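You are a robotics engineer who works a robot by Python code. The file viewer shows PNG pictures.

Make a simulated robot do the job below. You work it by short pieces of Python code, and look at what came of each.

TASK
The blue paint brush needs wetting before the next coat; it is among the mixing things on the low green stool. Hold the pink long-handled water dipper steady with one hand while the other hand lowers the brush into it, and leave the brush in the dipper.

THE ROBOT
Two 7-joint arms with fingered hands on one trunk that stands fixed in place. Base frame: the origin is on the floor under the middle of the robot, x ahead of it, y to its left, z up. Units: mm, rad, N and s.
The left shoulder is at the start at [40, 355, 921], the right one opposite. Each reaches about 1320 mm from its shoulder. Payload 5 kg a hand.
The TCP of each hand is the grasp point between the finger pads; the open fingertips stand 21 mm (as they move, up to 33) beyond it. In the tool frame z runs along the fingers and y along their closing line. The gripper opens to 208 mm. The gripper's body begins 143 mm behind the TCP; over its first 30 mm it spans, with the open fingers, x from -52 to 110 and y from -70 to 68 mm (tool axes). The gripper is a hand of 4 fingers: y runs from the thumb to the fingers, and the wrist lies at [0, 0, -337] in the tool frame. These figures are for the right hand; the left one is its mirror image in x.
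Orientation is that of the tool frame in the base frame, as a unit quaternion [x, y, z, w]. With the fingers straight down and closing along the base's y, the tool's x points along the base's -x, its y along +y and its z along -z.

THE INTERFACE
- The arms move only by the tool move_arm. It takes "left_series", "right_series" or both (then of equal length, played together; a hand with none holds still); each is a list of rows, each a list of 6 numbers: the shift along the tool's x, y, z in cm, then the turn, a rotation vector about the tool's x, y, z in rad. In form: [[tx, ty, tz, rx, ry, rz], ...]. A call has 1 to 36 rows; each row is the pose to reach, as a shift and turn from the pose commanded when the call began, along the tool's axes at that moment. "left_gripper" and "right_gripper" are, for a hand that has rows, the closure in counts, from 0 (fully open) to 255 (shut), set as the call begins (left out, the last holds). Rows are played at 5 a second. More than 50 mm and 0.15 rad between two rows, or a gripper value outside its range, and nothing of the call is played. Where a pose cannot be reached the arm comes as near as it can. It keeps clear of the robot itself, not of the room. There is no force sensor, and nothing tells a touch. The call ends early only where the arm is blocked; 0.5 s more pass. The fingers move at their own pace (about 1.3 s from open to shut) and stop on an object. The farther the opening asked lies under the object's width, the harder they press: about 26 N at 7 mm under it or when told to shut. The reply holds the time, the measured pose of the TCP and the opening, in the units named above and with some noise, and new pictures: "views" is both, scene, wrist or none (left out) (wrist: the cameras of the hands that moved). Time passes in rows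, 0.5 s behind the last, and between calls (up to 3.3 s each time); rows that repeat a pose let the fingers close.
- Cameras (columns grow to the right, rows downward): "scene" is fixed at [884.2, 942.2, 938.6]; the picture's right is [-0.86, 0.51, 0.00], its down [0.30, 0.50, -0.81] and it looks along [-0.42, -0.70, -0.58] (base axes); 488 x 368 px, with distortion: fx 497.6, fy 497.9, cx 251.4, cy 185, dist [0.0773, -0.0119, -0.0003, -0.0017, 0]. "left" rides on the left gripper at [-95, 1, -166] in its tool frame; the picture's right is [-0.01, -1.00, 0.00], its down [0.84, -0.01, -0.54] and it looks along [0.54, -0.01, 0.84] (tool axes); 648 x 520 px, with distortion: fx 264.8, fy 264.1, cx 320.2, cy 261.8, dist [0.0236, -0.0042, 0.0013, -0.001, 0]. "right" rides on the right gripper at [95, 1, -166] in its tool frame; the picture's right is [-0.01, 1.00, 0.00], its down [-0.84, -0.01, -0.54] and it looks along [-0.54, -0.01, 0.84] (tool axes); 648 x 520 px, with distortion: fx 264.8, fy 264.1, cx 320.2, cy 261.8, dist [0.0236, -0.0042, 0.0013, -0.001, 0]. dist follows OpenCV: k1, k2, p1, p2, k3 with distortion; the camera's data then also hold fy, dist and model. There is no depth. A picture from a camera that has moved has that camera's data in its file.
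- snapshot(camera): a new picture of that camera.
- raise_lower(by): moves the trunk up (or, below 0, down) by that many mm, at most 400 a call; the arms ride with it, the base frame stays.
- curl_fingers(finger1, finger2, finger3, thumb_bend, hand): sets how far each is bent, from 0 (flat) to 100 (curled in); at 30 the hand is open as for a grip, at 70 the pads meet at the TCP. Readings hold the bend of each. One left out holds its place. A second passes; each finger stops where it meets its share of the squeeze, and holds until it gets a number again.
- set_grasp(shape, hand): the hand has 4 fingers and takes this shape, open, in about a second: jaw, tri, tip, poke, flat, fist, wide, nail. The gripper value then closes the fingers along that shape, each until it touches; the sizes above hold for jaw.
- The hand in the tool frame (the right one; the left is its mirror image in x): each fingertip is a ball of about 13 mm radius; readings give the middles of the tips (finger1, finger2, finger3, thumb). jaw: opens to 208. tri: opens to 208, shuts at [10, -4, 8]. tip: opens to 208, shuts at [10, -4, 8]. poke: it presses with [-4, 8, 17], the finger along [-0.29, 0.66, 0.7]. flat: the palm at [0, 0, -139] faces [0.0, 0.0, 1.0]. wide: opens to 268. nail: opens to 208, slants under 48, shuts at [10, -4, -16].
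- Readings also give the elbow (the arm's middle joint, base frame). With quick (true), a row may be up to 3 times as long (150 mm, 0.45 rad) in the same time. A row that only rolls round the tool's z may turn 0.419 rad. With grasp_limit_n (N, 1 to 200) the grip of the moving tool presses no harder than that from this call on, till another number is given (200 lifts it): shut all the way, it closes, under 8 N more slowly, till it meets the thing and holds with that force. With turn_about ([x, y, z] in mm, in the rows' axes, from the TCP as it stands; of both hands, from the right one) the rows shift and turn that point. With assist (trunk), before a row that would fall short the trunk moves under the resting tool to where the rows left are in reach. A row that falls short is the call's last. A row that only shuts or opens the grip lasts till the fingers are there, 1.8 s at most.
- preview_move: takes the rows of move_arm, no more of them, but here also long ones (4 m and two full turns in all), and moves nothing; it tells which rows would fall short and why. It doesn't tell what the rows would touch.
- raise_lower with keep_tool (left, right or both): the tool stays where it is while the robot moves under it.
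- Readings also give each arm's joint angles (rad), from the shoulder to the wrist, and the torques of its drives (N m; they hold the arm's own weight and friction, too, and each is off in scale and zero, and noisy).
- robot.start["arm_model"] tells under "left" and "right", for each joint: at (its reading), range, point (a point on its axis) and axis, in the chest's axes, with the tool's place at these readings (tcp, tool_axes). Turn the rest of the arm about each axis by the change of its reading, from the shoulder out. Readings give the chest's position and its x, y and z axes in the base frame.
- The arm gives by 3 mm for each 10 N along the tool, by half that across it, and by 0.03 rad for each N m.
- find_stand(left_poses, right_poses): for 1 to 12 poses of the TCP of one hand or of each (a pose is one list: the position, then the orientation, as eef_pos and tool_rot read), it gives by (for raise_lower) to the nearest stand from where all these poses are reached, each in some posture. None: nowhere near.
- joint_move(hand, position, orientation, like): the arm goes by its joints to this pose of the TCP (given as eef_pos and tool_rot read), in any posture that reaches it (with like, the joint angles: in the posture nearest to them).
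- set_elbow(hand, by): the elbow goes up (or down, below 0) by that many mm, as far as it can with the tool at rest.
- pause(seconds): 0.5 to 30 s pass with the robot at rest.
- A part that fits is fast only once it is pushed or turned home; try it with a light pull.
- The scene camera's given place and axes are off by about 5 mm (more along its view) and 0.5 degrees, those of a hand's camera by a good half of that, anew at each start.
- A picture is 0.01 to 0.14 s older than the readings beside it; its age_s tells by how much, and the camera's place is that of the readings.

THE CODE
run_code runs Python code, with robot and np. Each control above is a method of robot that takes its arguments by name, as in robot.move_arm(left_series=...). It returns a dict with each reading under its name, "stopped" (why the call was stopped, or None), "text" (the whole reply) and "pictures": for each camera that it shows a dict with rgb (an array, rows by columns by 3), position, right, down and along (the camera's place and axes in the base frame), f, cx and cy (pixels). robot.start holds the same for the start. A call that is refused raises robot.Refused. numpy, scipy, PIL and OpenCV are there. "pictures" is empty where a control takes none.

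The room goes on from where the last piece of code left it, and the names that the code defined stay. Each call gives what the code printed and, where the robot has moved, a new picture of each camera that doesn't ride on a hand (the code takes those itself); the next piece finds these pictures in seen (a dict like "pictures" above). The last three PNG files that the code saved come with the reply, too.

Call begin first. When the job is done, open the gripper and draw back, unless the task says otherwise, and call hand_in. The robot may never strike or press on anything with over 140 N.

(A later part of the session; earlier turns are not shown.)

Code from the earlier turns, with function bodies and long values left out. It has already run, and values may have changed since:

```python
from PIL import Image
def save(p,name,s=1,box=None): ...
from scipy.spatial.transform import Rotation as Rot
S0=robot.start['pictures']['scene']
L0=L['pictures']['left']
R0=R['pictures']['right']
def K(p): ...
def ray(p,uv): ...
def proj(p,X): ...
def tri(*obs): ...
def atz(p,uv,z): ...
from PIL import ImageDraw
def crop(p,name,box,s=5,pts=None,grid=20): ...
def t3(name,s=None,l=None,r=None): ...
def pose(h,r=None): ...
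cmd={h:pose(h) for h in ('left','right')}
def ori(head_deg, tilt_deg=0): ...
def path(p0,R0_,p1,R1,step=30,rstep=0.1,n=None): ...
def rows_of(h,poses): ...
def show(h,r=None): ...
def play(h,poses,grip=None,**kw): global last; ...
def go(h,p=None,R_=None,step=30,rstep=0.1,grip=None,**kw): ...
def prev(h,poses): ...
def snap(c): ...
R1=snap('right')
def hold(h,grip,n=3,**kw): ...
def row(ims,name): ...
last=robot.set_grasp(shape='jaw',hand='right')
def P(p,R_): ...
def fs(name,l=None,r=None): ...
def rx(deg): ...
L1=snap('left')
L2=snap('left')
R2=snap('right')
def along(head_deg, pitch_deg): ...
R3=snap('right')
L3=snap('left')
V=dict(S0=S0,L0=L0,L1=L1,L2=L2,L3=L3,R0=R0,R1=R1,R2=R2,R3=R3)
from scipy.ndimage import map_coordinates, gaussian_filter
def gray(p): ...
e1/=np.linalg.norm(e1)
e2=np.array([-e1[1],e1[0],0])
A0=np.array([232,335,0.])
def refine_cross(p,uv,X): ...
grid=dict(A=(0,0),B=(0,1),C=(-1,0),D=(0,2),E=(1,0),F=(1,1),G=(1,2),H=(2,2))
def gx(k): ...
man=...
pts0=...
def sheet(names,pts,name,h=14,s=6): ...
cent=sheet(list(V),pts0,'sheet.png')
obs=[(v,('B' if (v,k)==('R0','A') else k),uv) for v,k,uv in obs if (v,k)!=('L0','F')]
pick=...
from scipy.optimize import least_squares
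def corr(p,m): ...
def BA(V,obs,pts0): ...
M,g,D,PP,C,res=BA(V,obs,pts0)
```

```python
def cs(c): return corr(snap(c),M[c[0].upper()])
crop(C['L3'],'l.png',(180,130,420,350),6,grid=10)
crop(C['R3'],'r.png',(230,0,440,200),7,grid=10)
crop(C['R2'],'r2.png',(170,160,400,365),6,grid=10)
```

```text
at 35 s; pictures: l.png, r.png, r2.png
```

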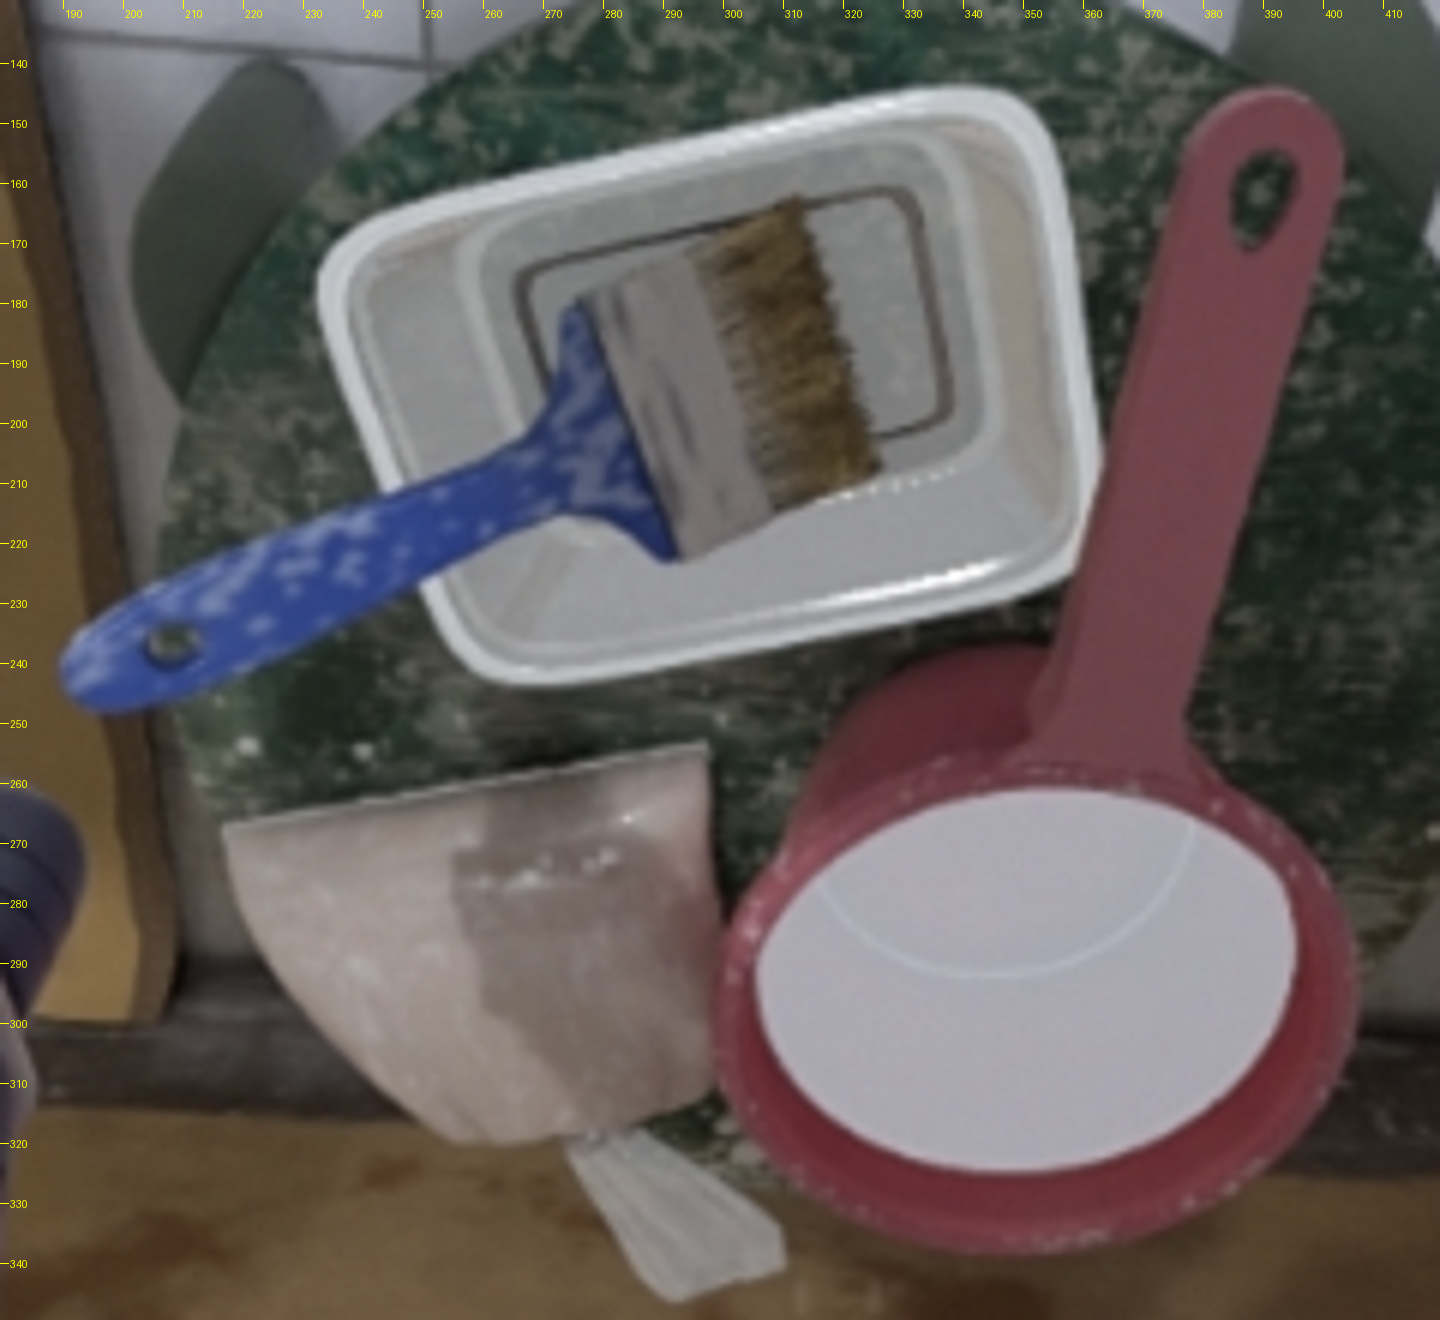

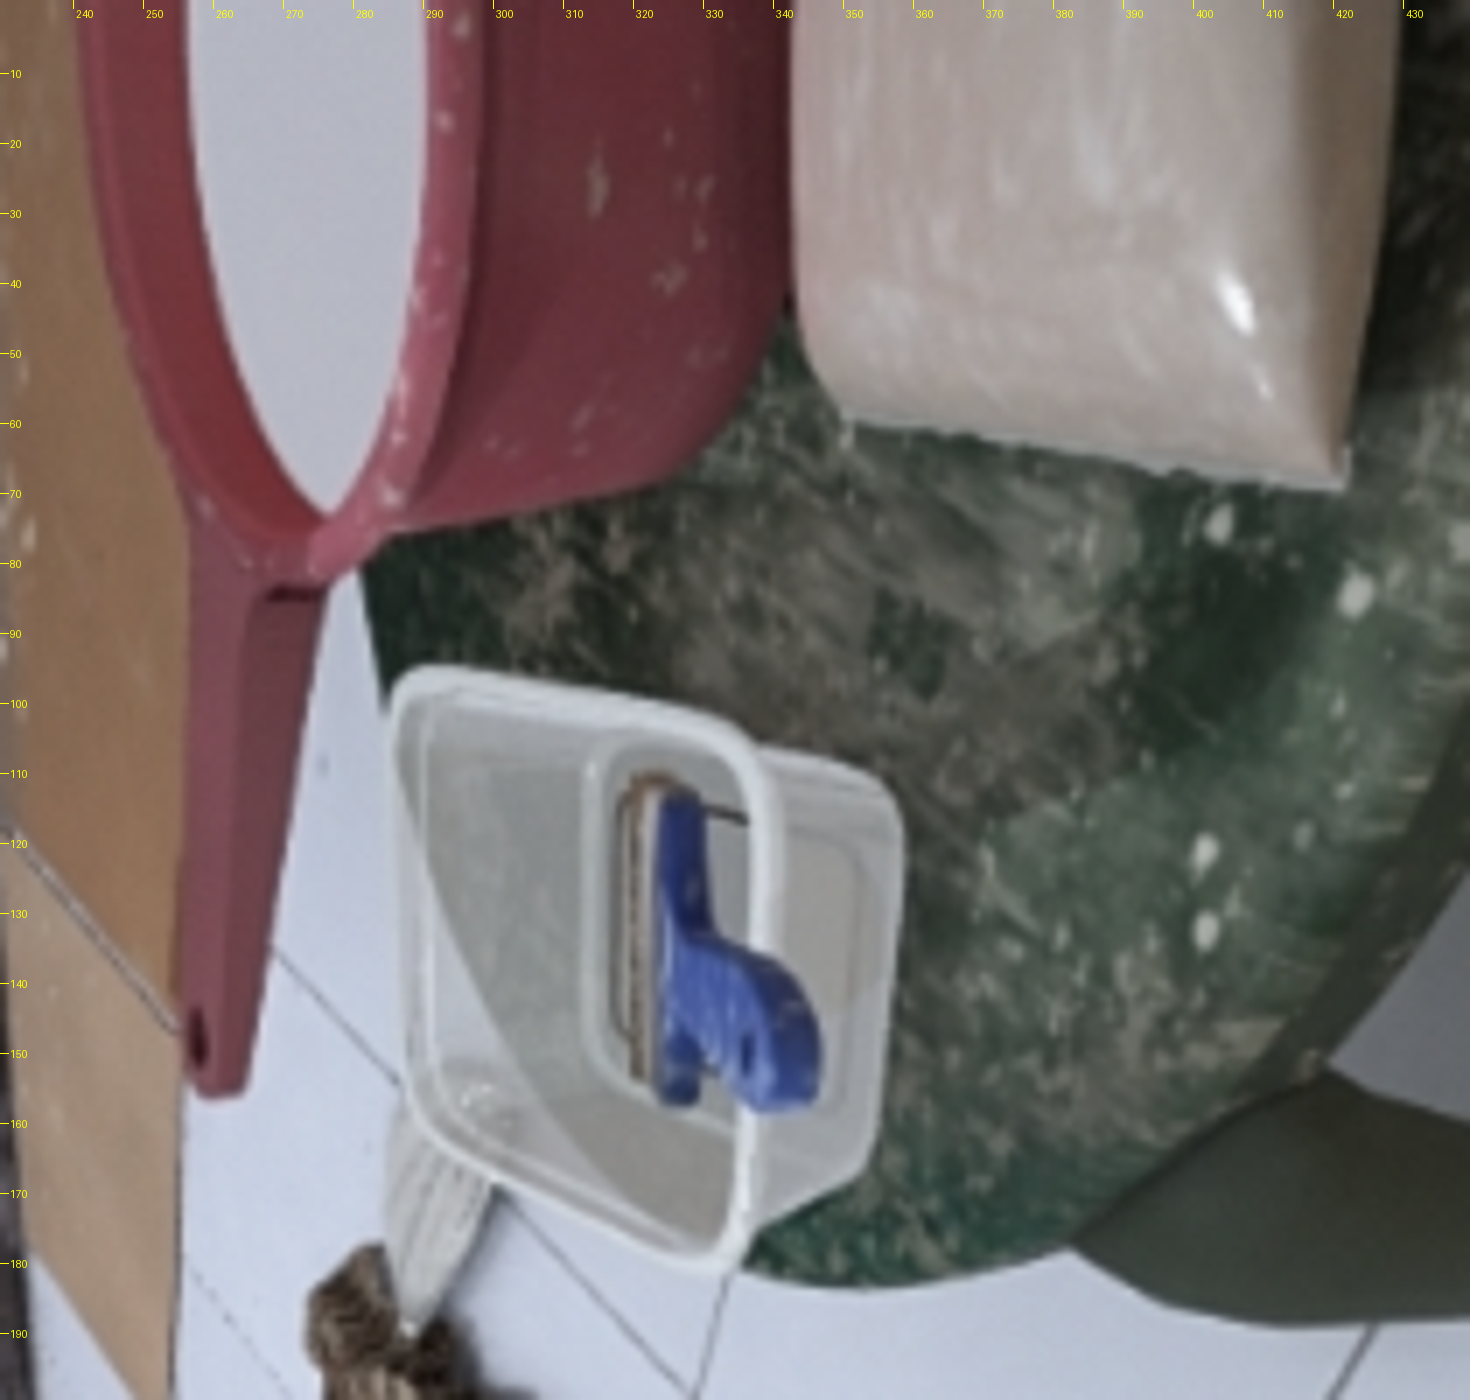

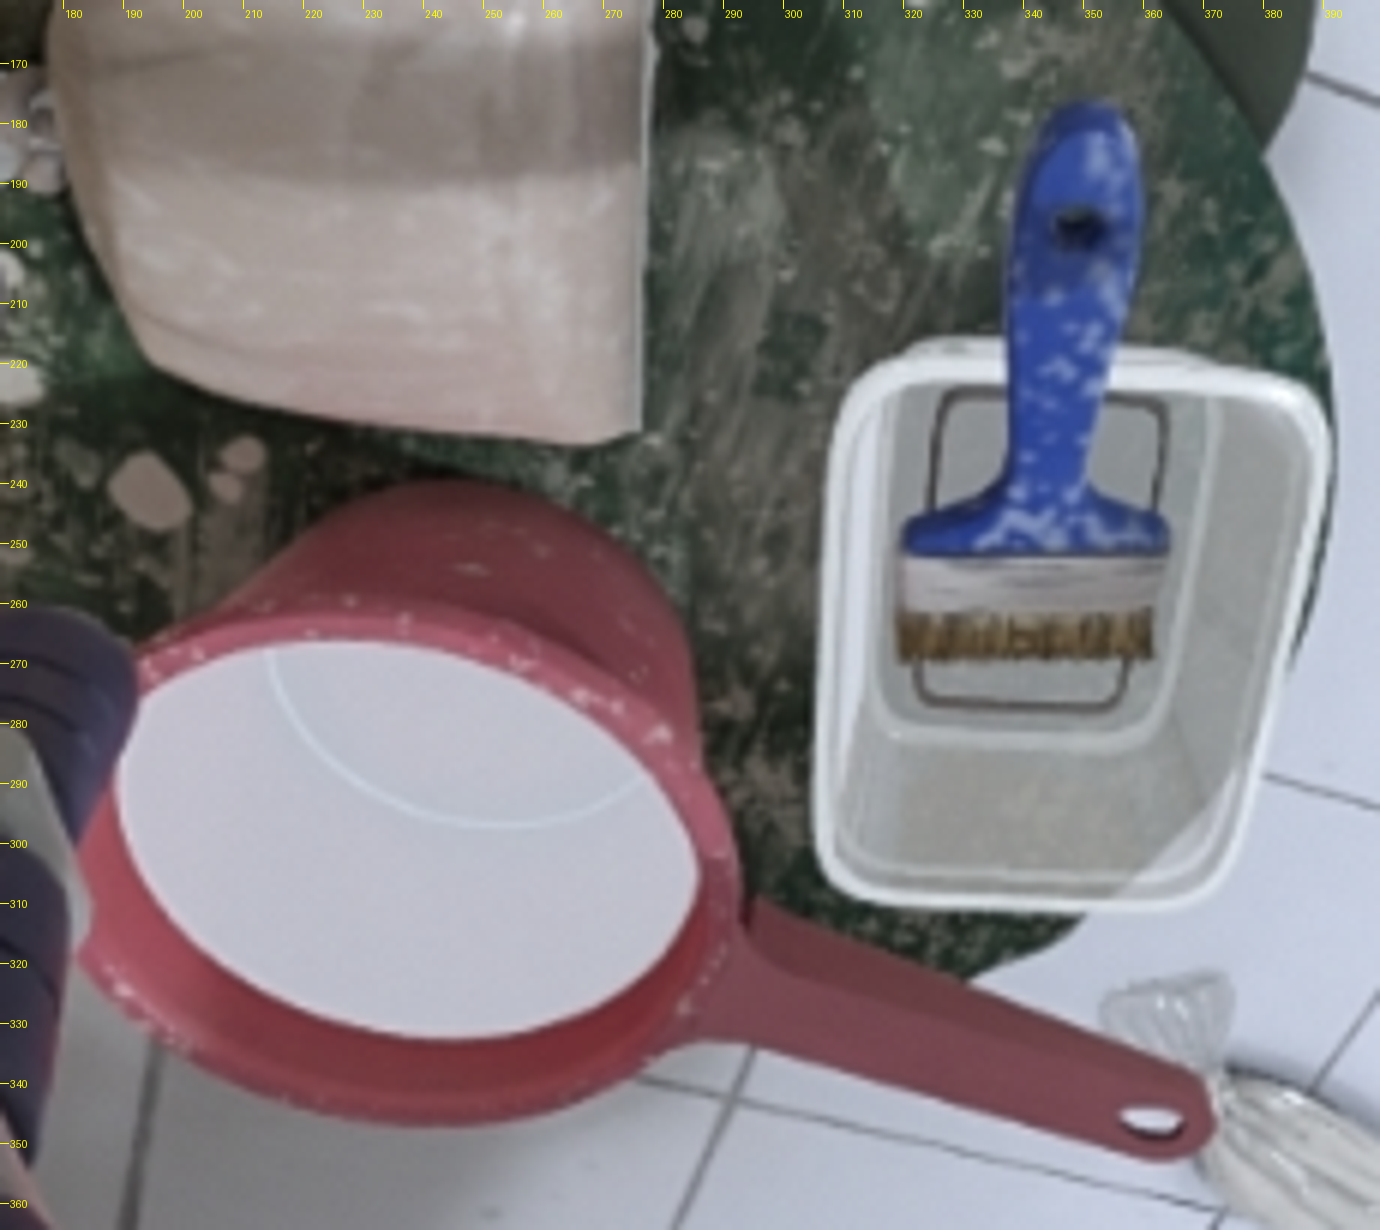

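```python
def px(xy,box,s): return np.array(box[:2])+ (np.array(xy,float)+.5)/s-.5
l3=lambda *xy:(C['L3'],px(xy,(180,130),6)); r3=lambda *xy:(C['R3'],px(xy,(230,0),7)); r2=lambda *xy:(C['R2'],px(xy,(170,160),6)); s0=lambda *xy:(C['S0'],px(xy,(70,190),6))
def fitc(O,x0):
    def f(x): return [np.linalg.norm(atz_(p,uv,x[2])[:2]-x[:2])-x[3] for p,uv in O]
    s=least_squares(f,x0); return s.x.round(1),np.abs(s.fun).max().round(1)
def atz_(p,uv,z):
    o,d=ray(p,uv);return (o+d*(z-o[2])/d[2])
print('rim outer',fitc([l3(712,1010),l3(1358,990),l3(1030,1254),l3(800,1185),l3(1280,1165),r2(440,1127),r2(200,1052),r2(620,1075),r2(742,880),s0(104,700),s0(480,420),s0(230,490),s0(660,470),r3(76,30),r3(130,380)],[755,395,295,78]))
print('water',fitc([l3(1020,1174),l3(830,1115),l3(1230,1085),r2(450,1040),r2(220,955),r2(640,975),s0(480,499),s0(250,585),s0(640,560),r3(190,100),r3(240,380)],[755,395,275,68]))
print('bottom',fitc([l3(830,895),l3(990,975),l3(1150,905),r2(275,695),r2(490,826),r2(630,785),s0(290,805),s0(490,709),s0(620,738)],[755,395,202,55]))
print('stool',fitc([l3(430,55),l3(230,320),l3(160,560),r2(1200,40),r2(1335,430),r2(1040,952),s0(600,294),s0(1240,780),s0(1180,1030)]+[(C['L3'],np.array(u)/2) for u in [(640,242),(871,450),(830,570)]],[700,330,198,185]))
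print('bristle A',tri(l3(884,468),r2(898,660)),'B',tri(l3(803,198),r2(1152,658)))
print('ferrule low A',tri(l3(778,512),r2(900,612)),'B',tri(l3(690,245),r2(1160,610)))
print('end top',tri(l3(60,675),r2(1088,128),s0(697,88)))
print('end',tri(r3(785,1085),r2(1088,115),l3(60,672)))
print('end low',tri(r3(818,1085),r2(1088,102)))
print('end up',tri(r3(778,1095),r2(1088,132)))
print('tub',tri(l3(335,250),r2(1305,385)),tri(l3(490,675),r2(862,380)),tri(l3(1020,105),r2(1220,890)))
print('bag',tri(l3(222,828),r3(1345,488)),tri(l3(708,745),r2(640,428),r3(845,420)))
print('dipper handle top edges')
for xy in [(1190,150),(1150,320),(1090,560),(1065,680),(1343,170),(1290,360),(1225,570),(1188,700),(1275,86)]: print(xy,atz(*l3(*xy),301),atz(*l3(*xy),297))
print('root',tri(r3(250,610),r2(775,960)),tri(r3(322,600),r2(755,897)))
for xy in [(200,580),(215,700),(430,475),(440,545),(500,450),(530,525)]: print(xy,atz(*l3(*xy),288 if xy[0]<300 else 262))
```

```text
rim outer (array([753.1, 369.1, 302.4,  84. ]), np.float64(3.9))
water (array([754.2, 369.6, 280.2,  72.7]), np.float64(2.2))
bottom (array([754. , 369.8, 203.2,  61. ]), np.float64(1.4))
stool (array([707.4, 334.7, 192.5, 207.7]), np.float64(3.8))
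bristle A (array([628.9, 366.4, 207.2]), array([0.2, 0.1])) B (array([554.6, 365.7, 209.7]), array([0.6, 0.5]))
ferrule low A (array([627.2, 337.8, 224.7]), array([0.5, 0.4])) B (array([555.4, 338.2, 225.5]), array([0.4, 0.3]))
end top (array([590.3, 183.6, 302.2]), array([0.9, 1.6, 0.3]))
end (array([590.1, 182.5, 301.3]), array([1. , 1.8, 0.9]))
end low (array([590.4, 180.5, 296.4]), array([1. , 1.1]))
end up (array([589.9, 184. , 303.1]), array([1.8, 2. ]))
tub (array([529.6, 262.5, 244.5]), array([0.1, 0.1])) (array([636.8, 256. , 253.2]), array([0.7, 0.7])) (array([539.1, 418.2, 253.8]), array([2.2, 1.6]))
bag (array([678.3, 145.4, 218.3]), array([0.4, 0.7])) (array([698.3, 291. , 204.3]), array([1. , 0.5, 0.8]))
dipper handle top edges
(1190, 150) [549.9 445.7 301. ] [550.8 446.3 297. ]
(1150, 320) [579.4 432.7 301. ] [580.7 433.1 297. ]
(1090, 560) [627.2 410.8 301. ] [629.1 411.  297. ]
(1065, 680) [654.7 399.5 301. ] [657.  399.5 297. ]
(1343, 170) [561.6 473.  301. ] [562.7 473.9 297. ]
(1290, 360) [595.4 458.5 301. ] [596.9 459.3 297. ]
(1225, 570) [637.8 438.7 301. ] [639.9 439.2 297. ]
(1188, 700) [667.8 425.5 301. ] [670.2 425.8 297. ]
(1275, 86) [543.2 462.6 301. ] [544.1 463.4 297. ]
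root (array([663.2, 397.1, 299. ]), array([1.3, 1.2])) (array([666.9, 388.3, 284.3]), array([0., 0.]))
(200, 580) [581.5 216.6 288. ]
(215, 700) [610.4 204.8 288. ]
(430, 475) [580.5 267.2 262. ]
(440, 545) [597.5 262.2 262. ]
(500, 450) [579.3 285.4 262. ]
(530, 525) [598.8 285.  262. ]
at 35 s; pictures: none, as the robot has not moved
```

```python
go('left',(625,420,470),ori(336))
Rg=along(90,29)
ax=Rg.as_matrix()[:,2]
pinch=np.array([591.3,212,284.2])
tcp_g=pinch-Rg.apply([29,0,8.5])
print(tcp_g)
hold('right',200,3)
go('right',tcp_g-ax*110+[0,0,30],Rg,step=25)
go('right',tcp_g-ax*60,Rg,step=15)
hold('right',None,2)
R4=cs('right');L4=cs('left');S4=cs('scene')
print(last['right_fingertips'])
def tips(h):
    p,R_=pose(h); return p+R_.apply(np.array(last[h+'_fingertips']))
print(tips('right').round(1))
mk=np.vstack([tips('right'),[pinch+ax*s for s in (-34,0,50,110,172)]])
crop(R4,'r.png',(220,80,440,320),5,pts=mk)
crop(L4,'l.png',(60,60,400,280),4,pts=mk)
crop(S4,'s.png',(100,80,300,320),5,pts=mk)
```

```text
left t 35.7 pos [625.1 419.7 472.6] err [ 0.1 -0.3  2.6] rerr [-0.01   0.002 -0.   ] w 207.9 stopped None
   q [-0.974, 2.311, 0.646, 1.979, 1.724, -0.962, -1.052] elbow [368.8, 719.8, 1072.1]
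[562.3    204.5657 288.3209]
right t 39.0 pos [560.8  40.7 439.9] err [-0.2  0.7 -0.1] rerr [-0.001 -0.001 -0.003] w 45.4 stopped None
   q [1.026, 0.724, -1.422, 1.967, -1.614, 0.621, -0.607] elbow [372.3, -664.6, 688.3]
right t 40.3 pos [562.5 108.5 371.4] err [ 0.2  0.1 -0.2] rerr [0.001 0.007 0.004] w 44.9 stopped None
   q [0.892, 0.586, -1.412, 1.789, -1.522, 0.518, -0.836] elbow [365.9, -603.1, 621.4]
right t 41.7 pos [564.2 152.  316.2] err [ 1.9 -0.1 -1.2] rerr [0.    0.004 0.005] w 44.9 stopped None
   q [0.85, 0.482, -1.435, 1.656, -1.518, 0.483, -0.908] elbow [372.8, -557.3, 586.2]
right t 42.1 pos [564.5 151.8 316.1] err [ 2.2 -0.3 -1.3] rerr [-0.001  0.002  0.004] w 44.9 stopped None
   q [0.852, 0.482, -1.438, 1.658, -1.527, 0.48, -0.899] elbow [369.5, -559.8, 587.3]
[[28.5, 34.2, 7.1], [-29.1, 35.3, 7.9], [-29.5, -35.2, 8.0], [28.8, -35.0, 7.3]]
[[593.  141.5 282.7]
 [535.4 141.4 281.5]
 [535.  175.8 343. ]
 [593.3 175.3 343.1]]
at 42 s; pictures: scene, r.png, l.png, s.png
```

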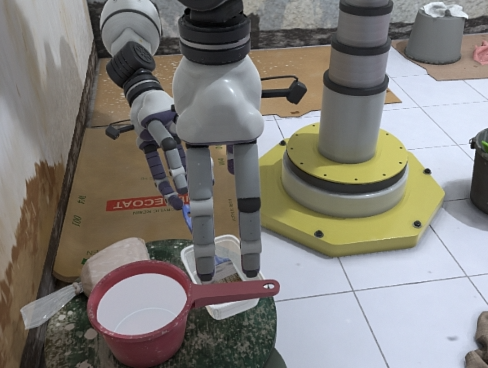

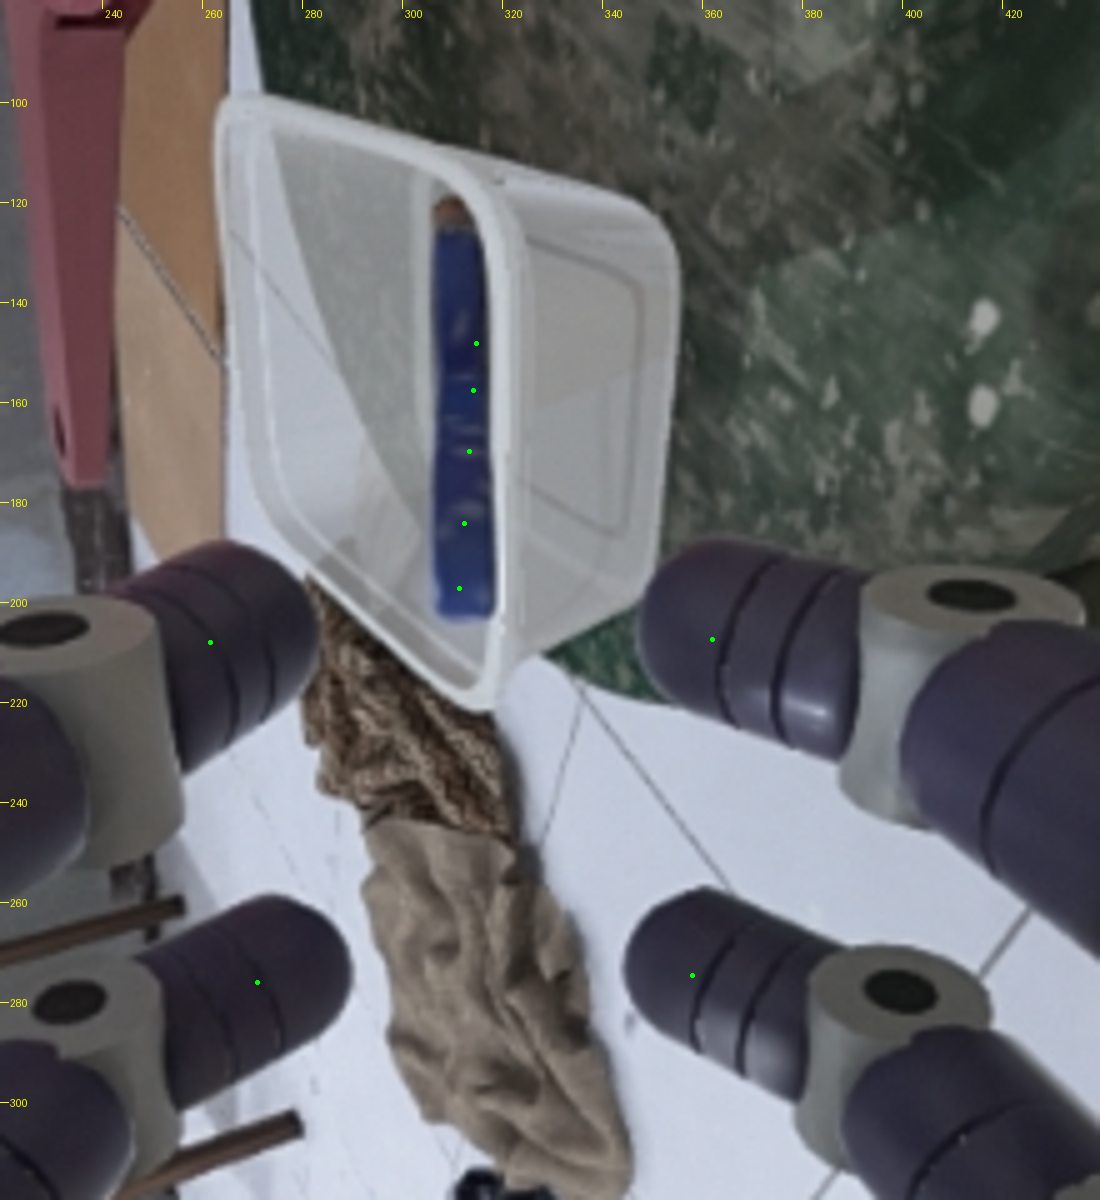

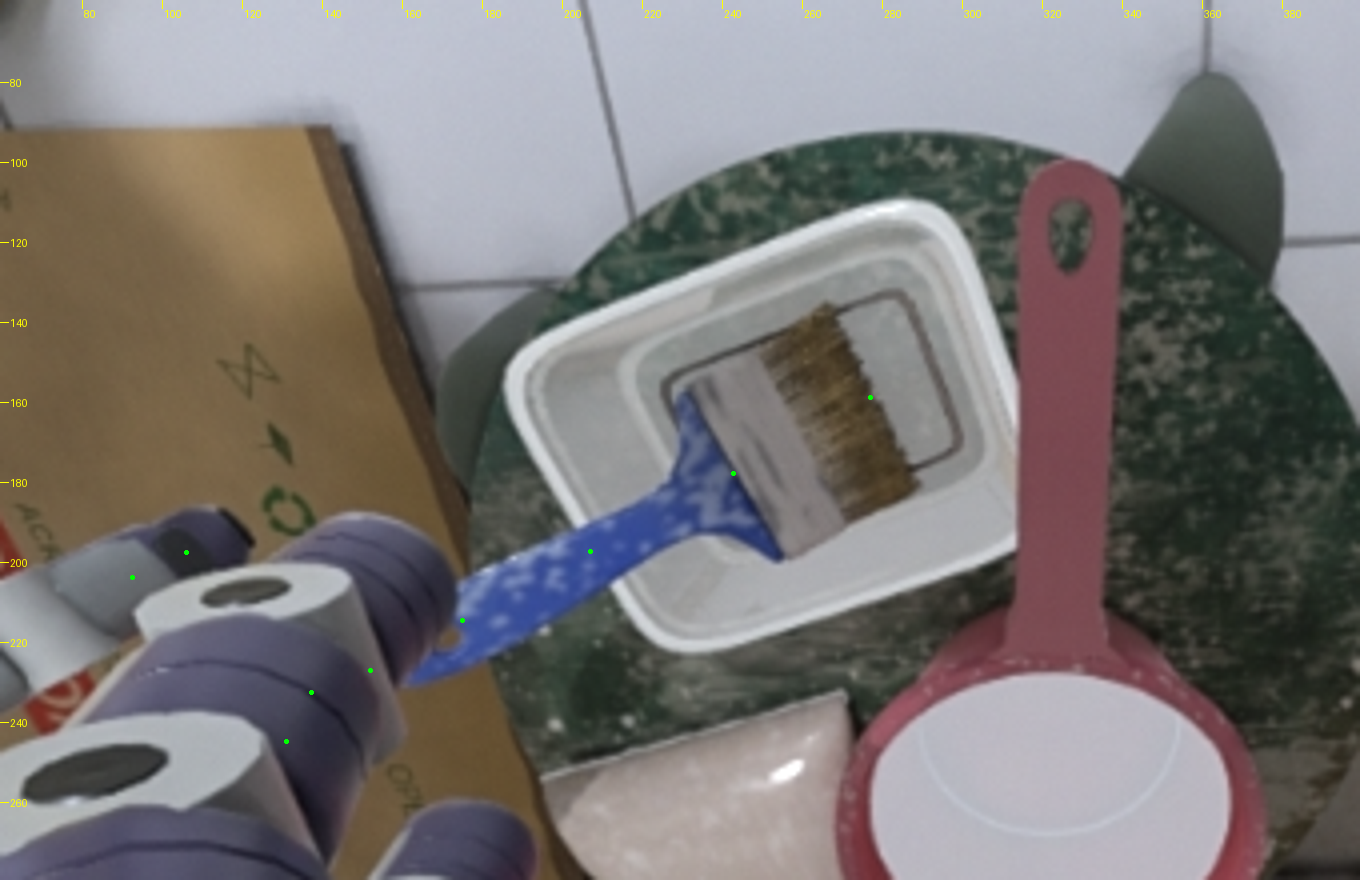

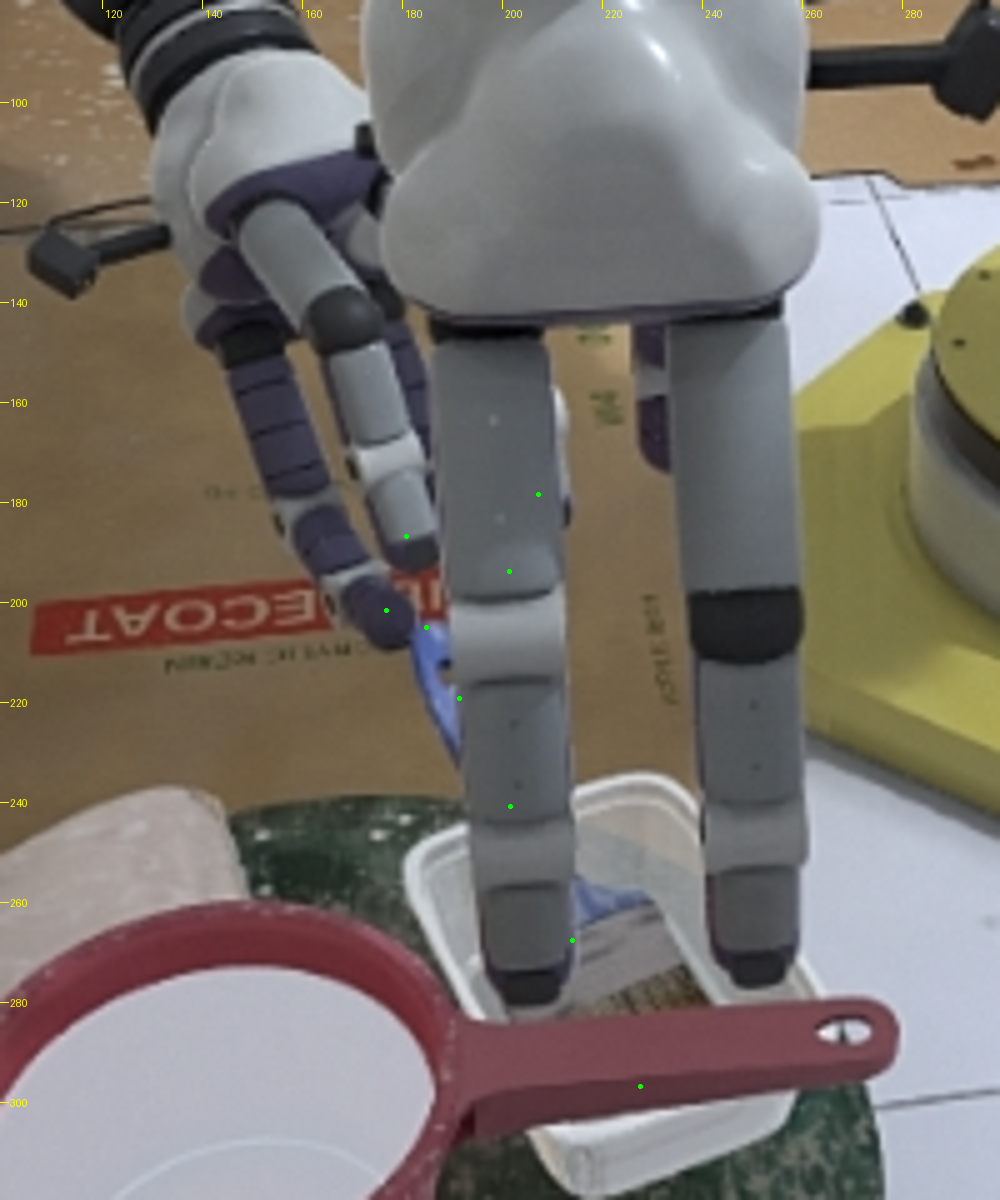

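```python
def settle(h,p,R_=None,n=2):
    # trim the command so that the measured pose matches p
    e=pose(h)[0]-np.array(p)
    play(h,[(cmd[h][0]-e,cmd[h][1] if R_ is None else R_)]*n)
tg=tcp_g+Rg.apply([0,-1.2,0])
go('right',tg-[2,0,-1],Rg,step=10)
hold('right',None,1)
print('target',tg)
if np.linalg.norm(pose('right')[0]-tg)>1.2: settle('right',tg)
go('left',(690,380,490),ori(336))
R5=cs('right');L5=cs('left');S5=cs('scene')
mk=np.vstack([tips('right'),[pinch+ax*s for s in (-34,0,50,110,172)]])
print(tips('right').round(1))
crop(R5,'r.png',(220,80,440,320),4,pts=mk)
crop(L5,'l.png',(80,30,380,230),4,pts=mk)
crop(S5,'s.png',(100,120,300,320),4,pts=mk)
```

```text
right t 43.8 pos [559.1 203.7 288.9] err [-1.2 -1.4 -1.5] rerr [-0.001  0.002  0.004] w 44.9 stopped None
   q [0.834, 0.379, -1.456, 1.562, -1.562, 0.457, -0.89] elbow [378.2, -510.0, 570.3]
right t 44.0 pos [559.1 203.6 289. ] err [-1.2 -1.5 -1.4] rerr [-0.001  0.002  0.004] w 44.9 stopped None
   q [0.836, 0.379, -1.456, 1.564, -1.566, 0.457, -0.887] elbow [375.4, -507.4, 569.1]
target [562.3    205.1475 289.3704]
right t 44.7 pos [564.4 205.9 289.9] err [ 0.9 -0.8 -0.8] rerr [-0.001  0.003  0.002] w 44.9 stopped None
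   q [0.836, 0.372, -1.452, 1.552, -1.553, 0.463, -0.897] elbow [381.5, -507.9, 568.3]
left t 45.8 pos [690.  379.1 490.7] err [ 0.  -0.9  0.7] rerr [0.003 0.005 0.004] w 207.9 stopped None
   q [-1.026, 2.44, 0.723, 1.824, 1.831, -0.995, -1.096] elbow [413.0, 666.1, 1078.7]
[[592.7 195.6 256.5]
 [535.1 195.7 255.3]
 [534.7 230.1 316.8]
 [593.  229.4 316.9]]
at 46 s; pictures: scene, r.png, l.png, s.png
```

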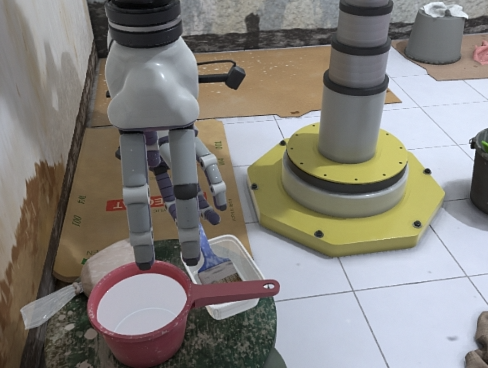

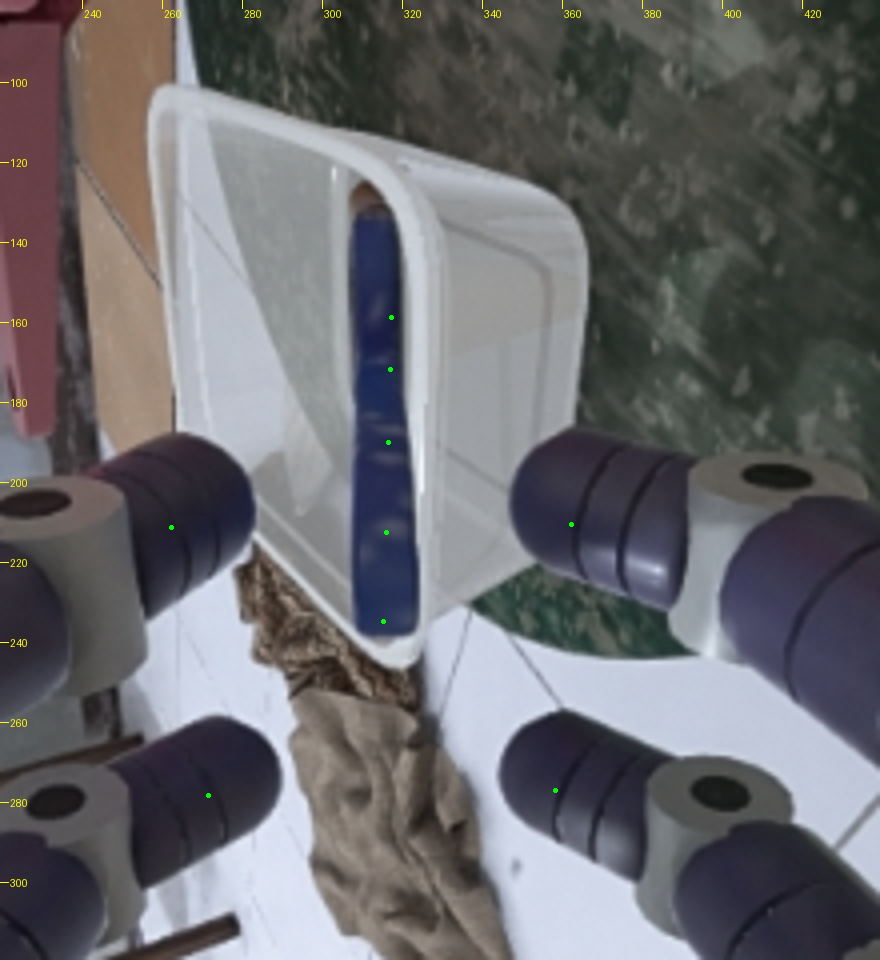

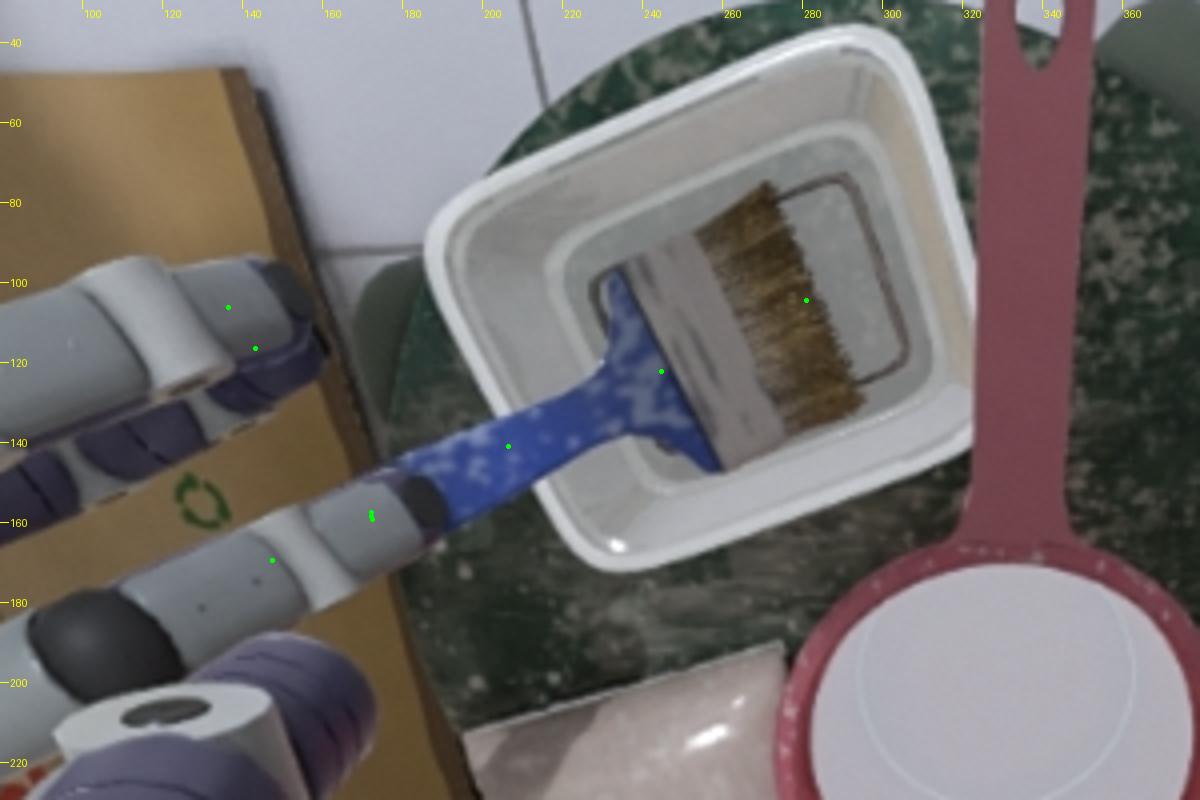

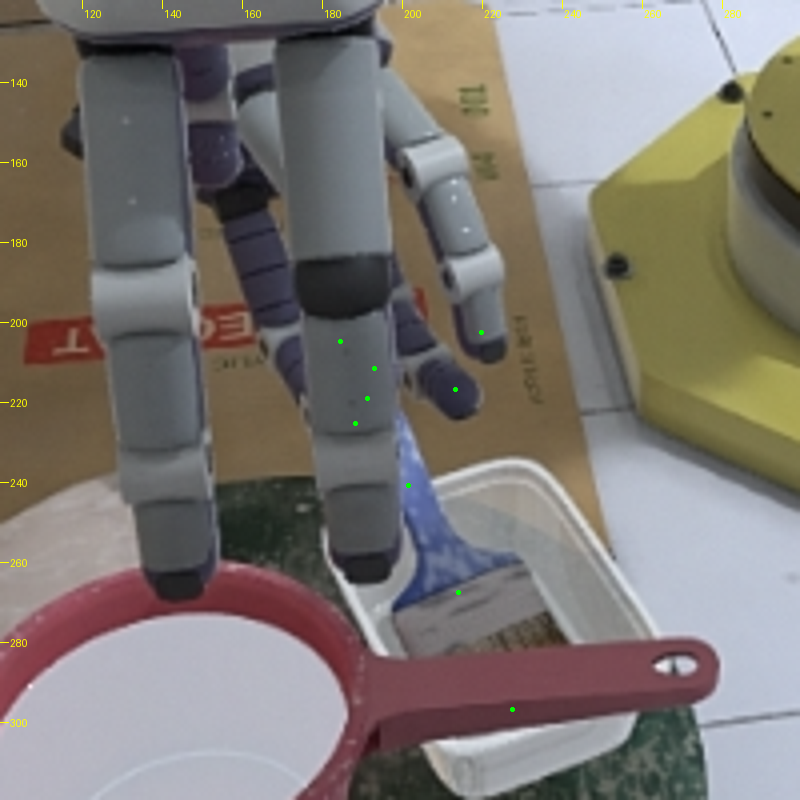

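```python
def camtool(h,p):
    P_,R_=pose(h); return R_.inv().apply(p['position']-P_).round(1)
r=robot.snapshot(camera='right'); print(r.keys()); print(r['pictures']['right']['position'], last['right_eef_pos'])
go('right',cmd['right'][0]+[-2.2,0,0],step=10)
hold('right',None,2)
R5=cs('right');L5=cs('left')
print(camtool('right',R5),camtool('right',snap('right')))
mk=np.vstack([tips('right'),[pinch+ax*s for s in (-34,0,50,110,172)]])
print(tips('right').round(1))
crop(R5,'r.png',(220,120,440,300),4,pts=mk)
crop(L5,'l.png',(80,80,280,200),7,pts=mk)
```

```text
dict_keys(['stopped', 'text', 'taken', 'pictures'])
[660.9  61.4 368.4] [564.2, 206.0, 289.9]
right t 46.2 pos [562.3 207.5 289.7] err [ 1.   0.8 -1. ] rerr [-0.001  0.002  0.004] w 44.9 stopped None
   q [0.836, 0.372, -1.456, 1.555, -1.564, 0.457, -0.888] elbow [381.5, -507.9, 568.3]
right t 46.7 pos [562.5 207.5 289.8] err [ 1.2  0.8 -0.9] rerr [-0.001  0.002  0.001] w 44.9 stopped None
   q [0.838, 0.372, -1.454, 1.555, -1.562, 0.459, -0.888] elbow [381.5, -507.9, 568.3]
[  98.1    5.7 -167.1] [  96.     1.9 -165.7]
[[591.  197.1 256.4]
 [533.4 197.2 255.2]
 [533.  231.6 316.7]
 [591.3 230.9 316.8]]
at 47 s; pictures: scene, r.png, l.png
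```

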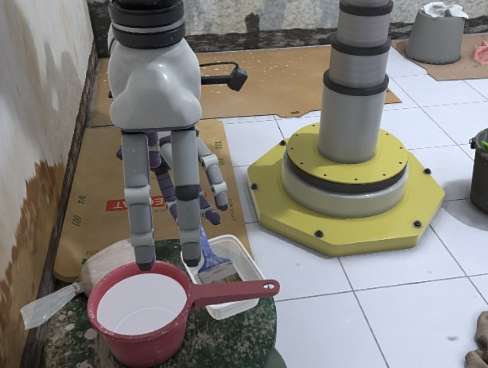

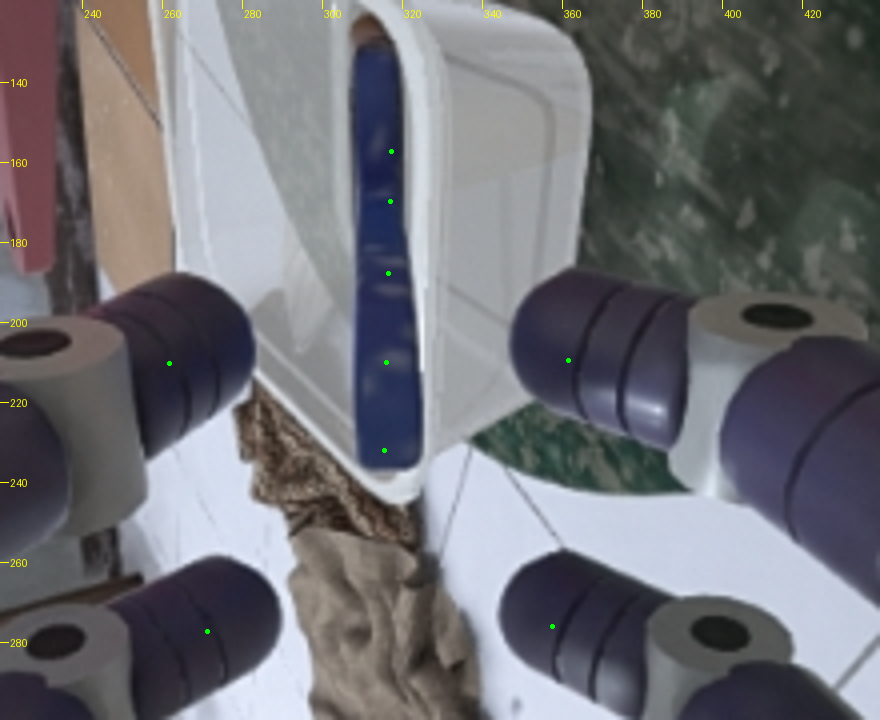

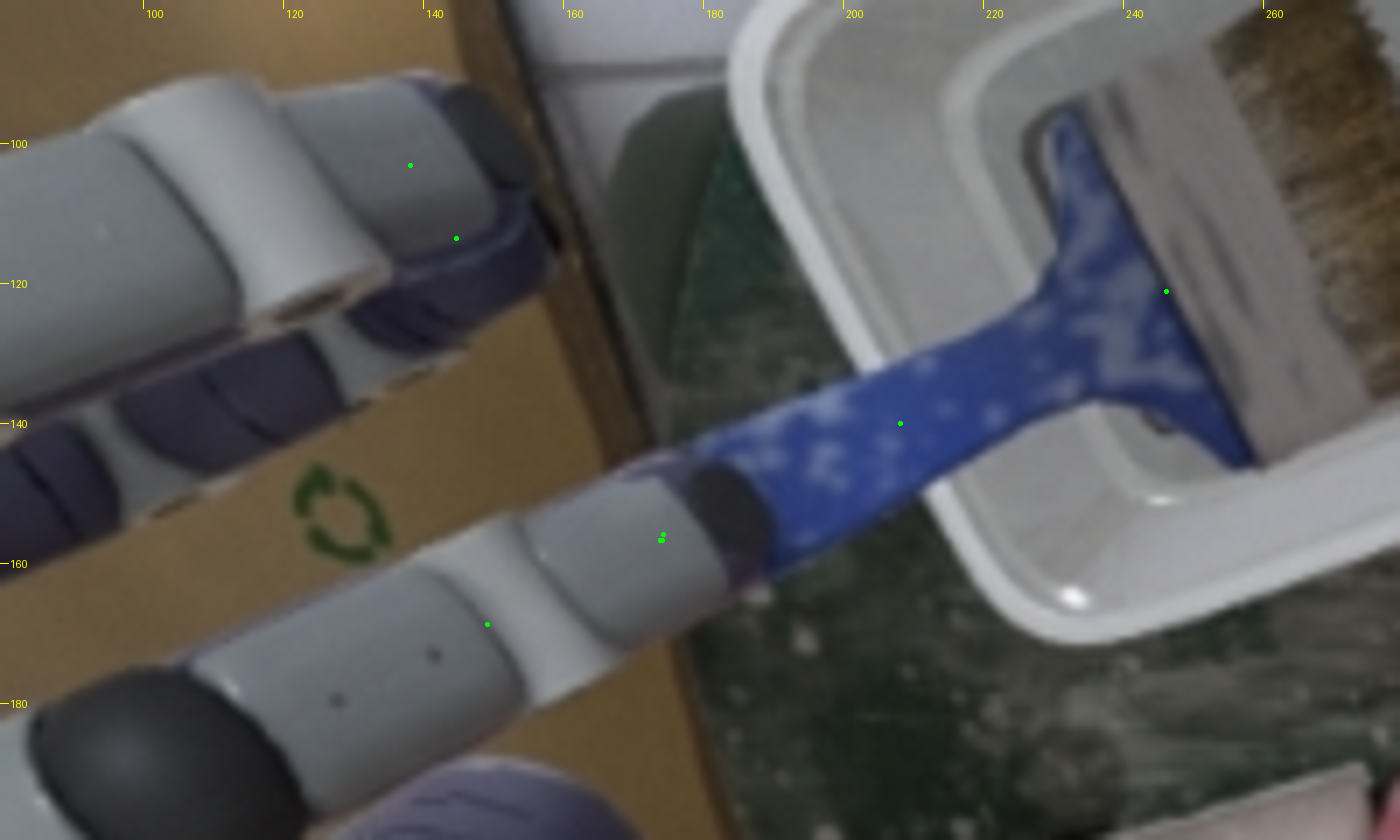

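```python
hold('right',232,3)
hold('right',255,4)
print(last['right_fingertips'],last['right_bend'])
R6=cs('right');L6=cs('left')
mk=np.vstack([tips('right'),[pinch+ax*s for s in (-34,0,50,110,172)]])
crop(R6,'r.png',(220,100,440,300),4,pts=mk)
crop(L6,'l.png',(80,30,380,230),4,pts=mk)
```

```text
right t 47.9 pos [562.5 207.5 289.8] err [ 1.2  0.8 -0.9] rerr [-0.001  0.002  0.001] w 18.4 stopped None
   q [0.838, 0.372, -1.454, 1.555, -1.562, 0.459, -0.888] elbow [381.5, -507.9, 568.3]
right t 49.3 pos [562.5 207.5 289.8] err [ 1.2  0.8 -0.9] rerr [-0.001  0.002  0.004] w 2.0 stopped None
   q [0.836, 0.372, -1.454, 1.555, -1.562, 0.459, -0.888] elbow [381.5, -507.9, 568.3]
[[28.9, 16.8, 7.7], [-29.3, 9.1, 7.0], [-29.9, -10.6, 6.4], [28.5, -12.9, 7.6]] [69.0, 71.0, 71.0, 70.0]
at 49 s; pictures: scene, r.png, l.png
```

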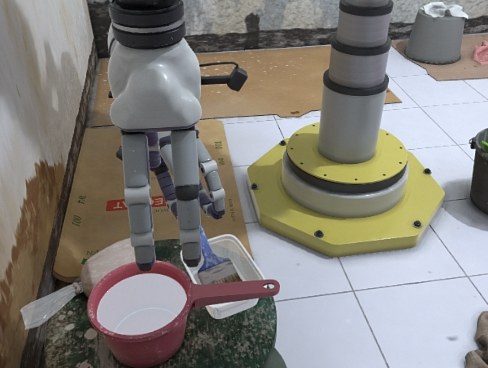

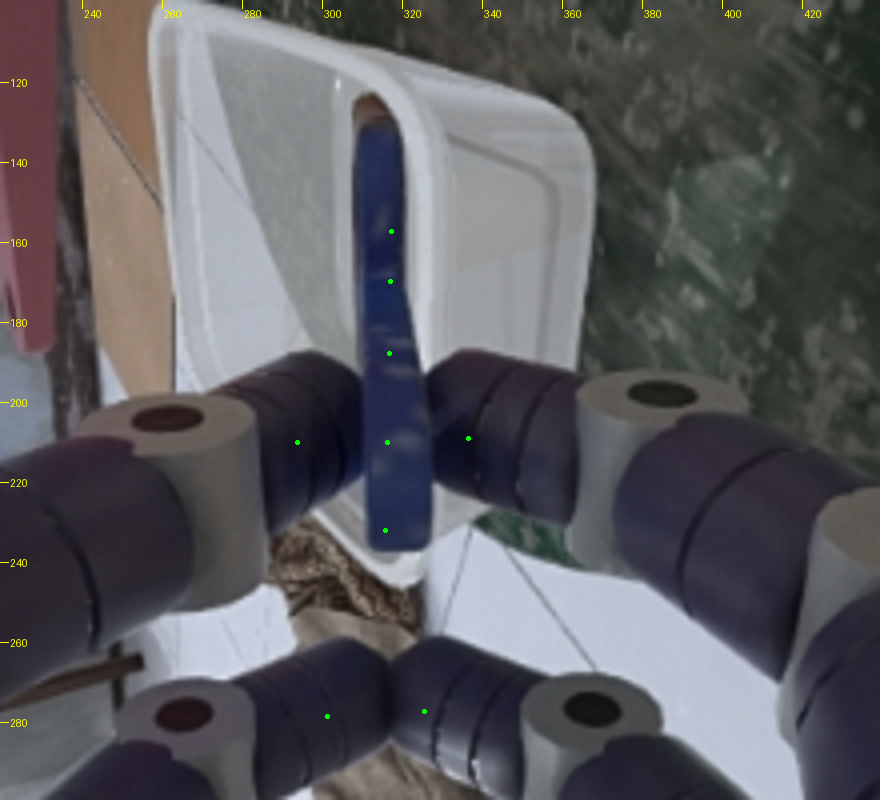

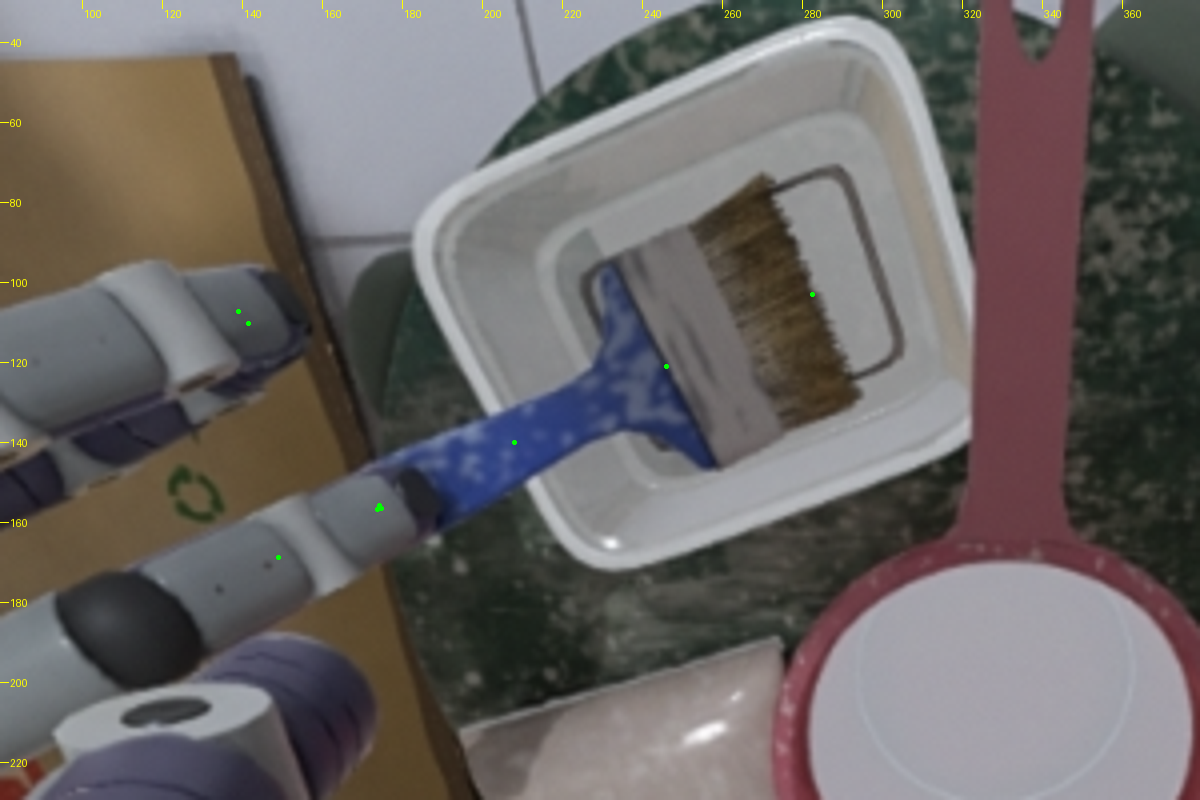

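```python
go('right',cmd['right'][0]+[0,0,30],step=6)
print(last['right_fingertips'],last['right_bend'])
R7=cs('right');L7=cs('left')
mk=tips('right')
crop(R7,'r.png',(220,100,440,300),4,pts=mk)
crop(L7,'l.png',(60,20,380,230),4,pts=mk)
```

```text
right t 51.0 pos [562.7 205.9 319.9] err [ 1.4 -0.8 -0.8] rerr [ 0.001 -0.001  0.002] w 2.1 stopped None
   q [0.88, 0.393, -1.471, 1.616, -1.613, 0.456, -0.791] elbow [390.5, -515.5, 588.4]
[[28.9, 16.8, 7.7], [-29.3, 9.1, 7.0], [-29.9, -10.6, 6.4], [28.5, -12.9, 7.6]] [69.0, 71.0, 71.0, 70.0]
at 51 s; pictures: scene, r.png, l.png
```

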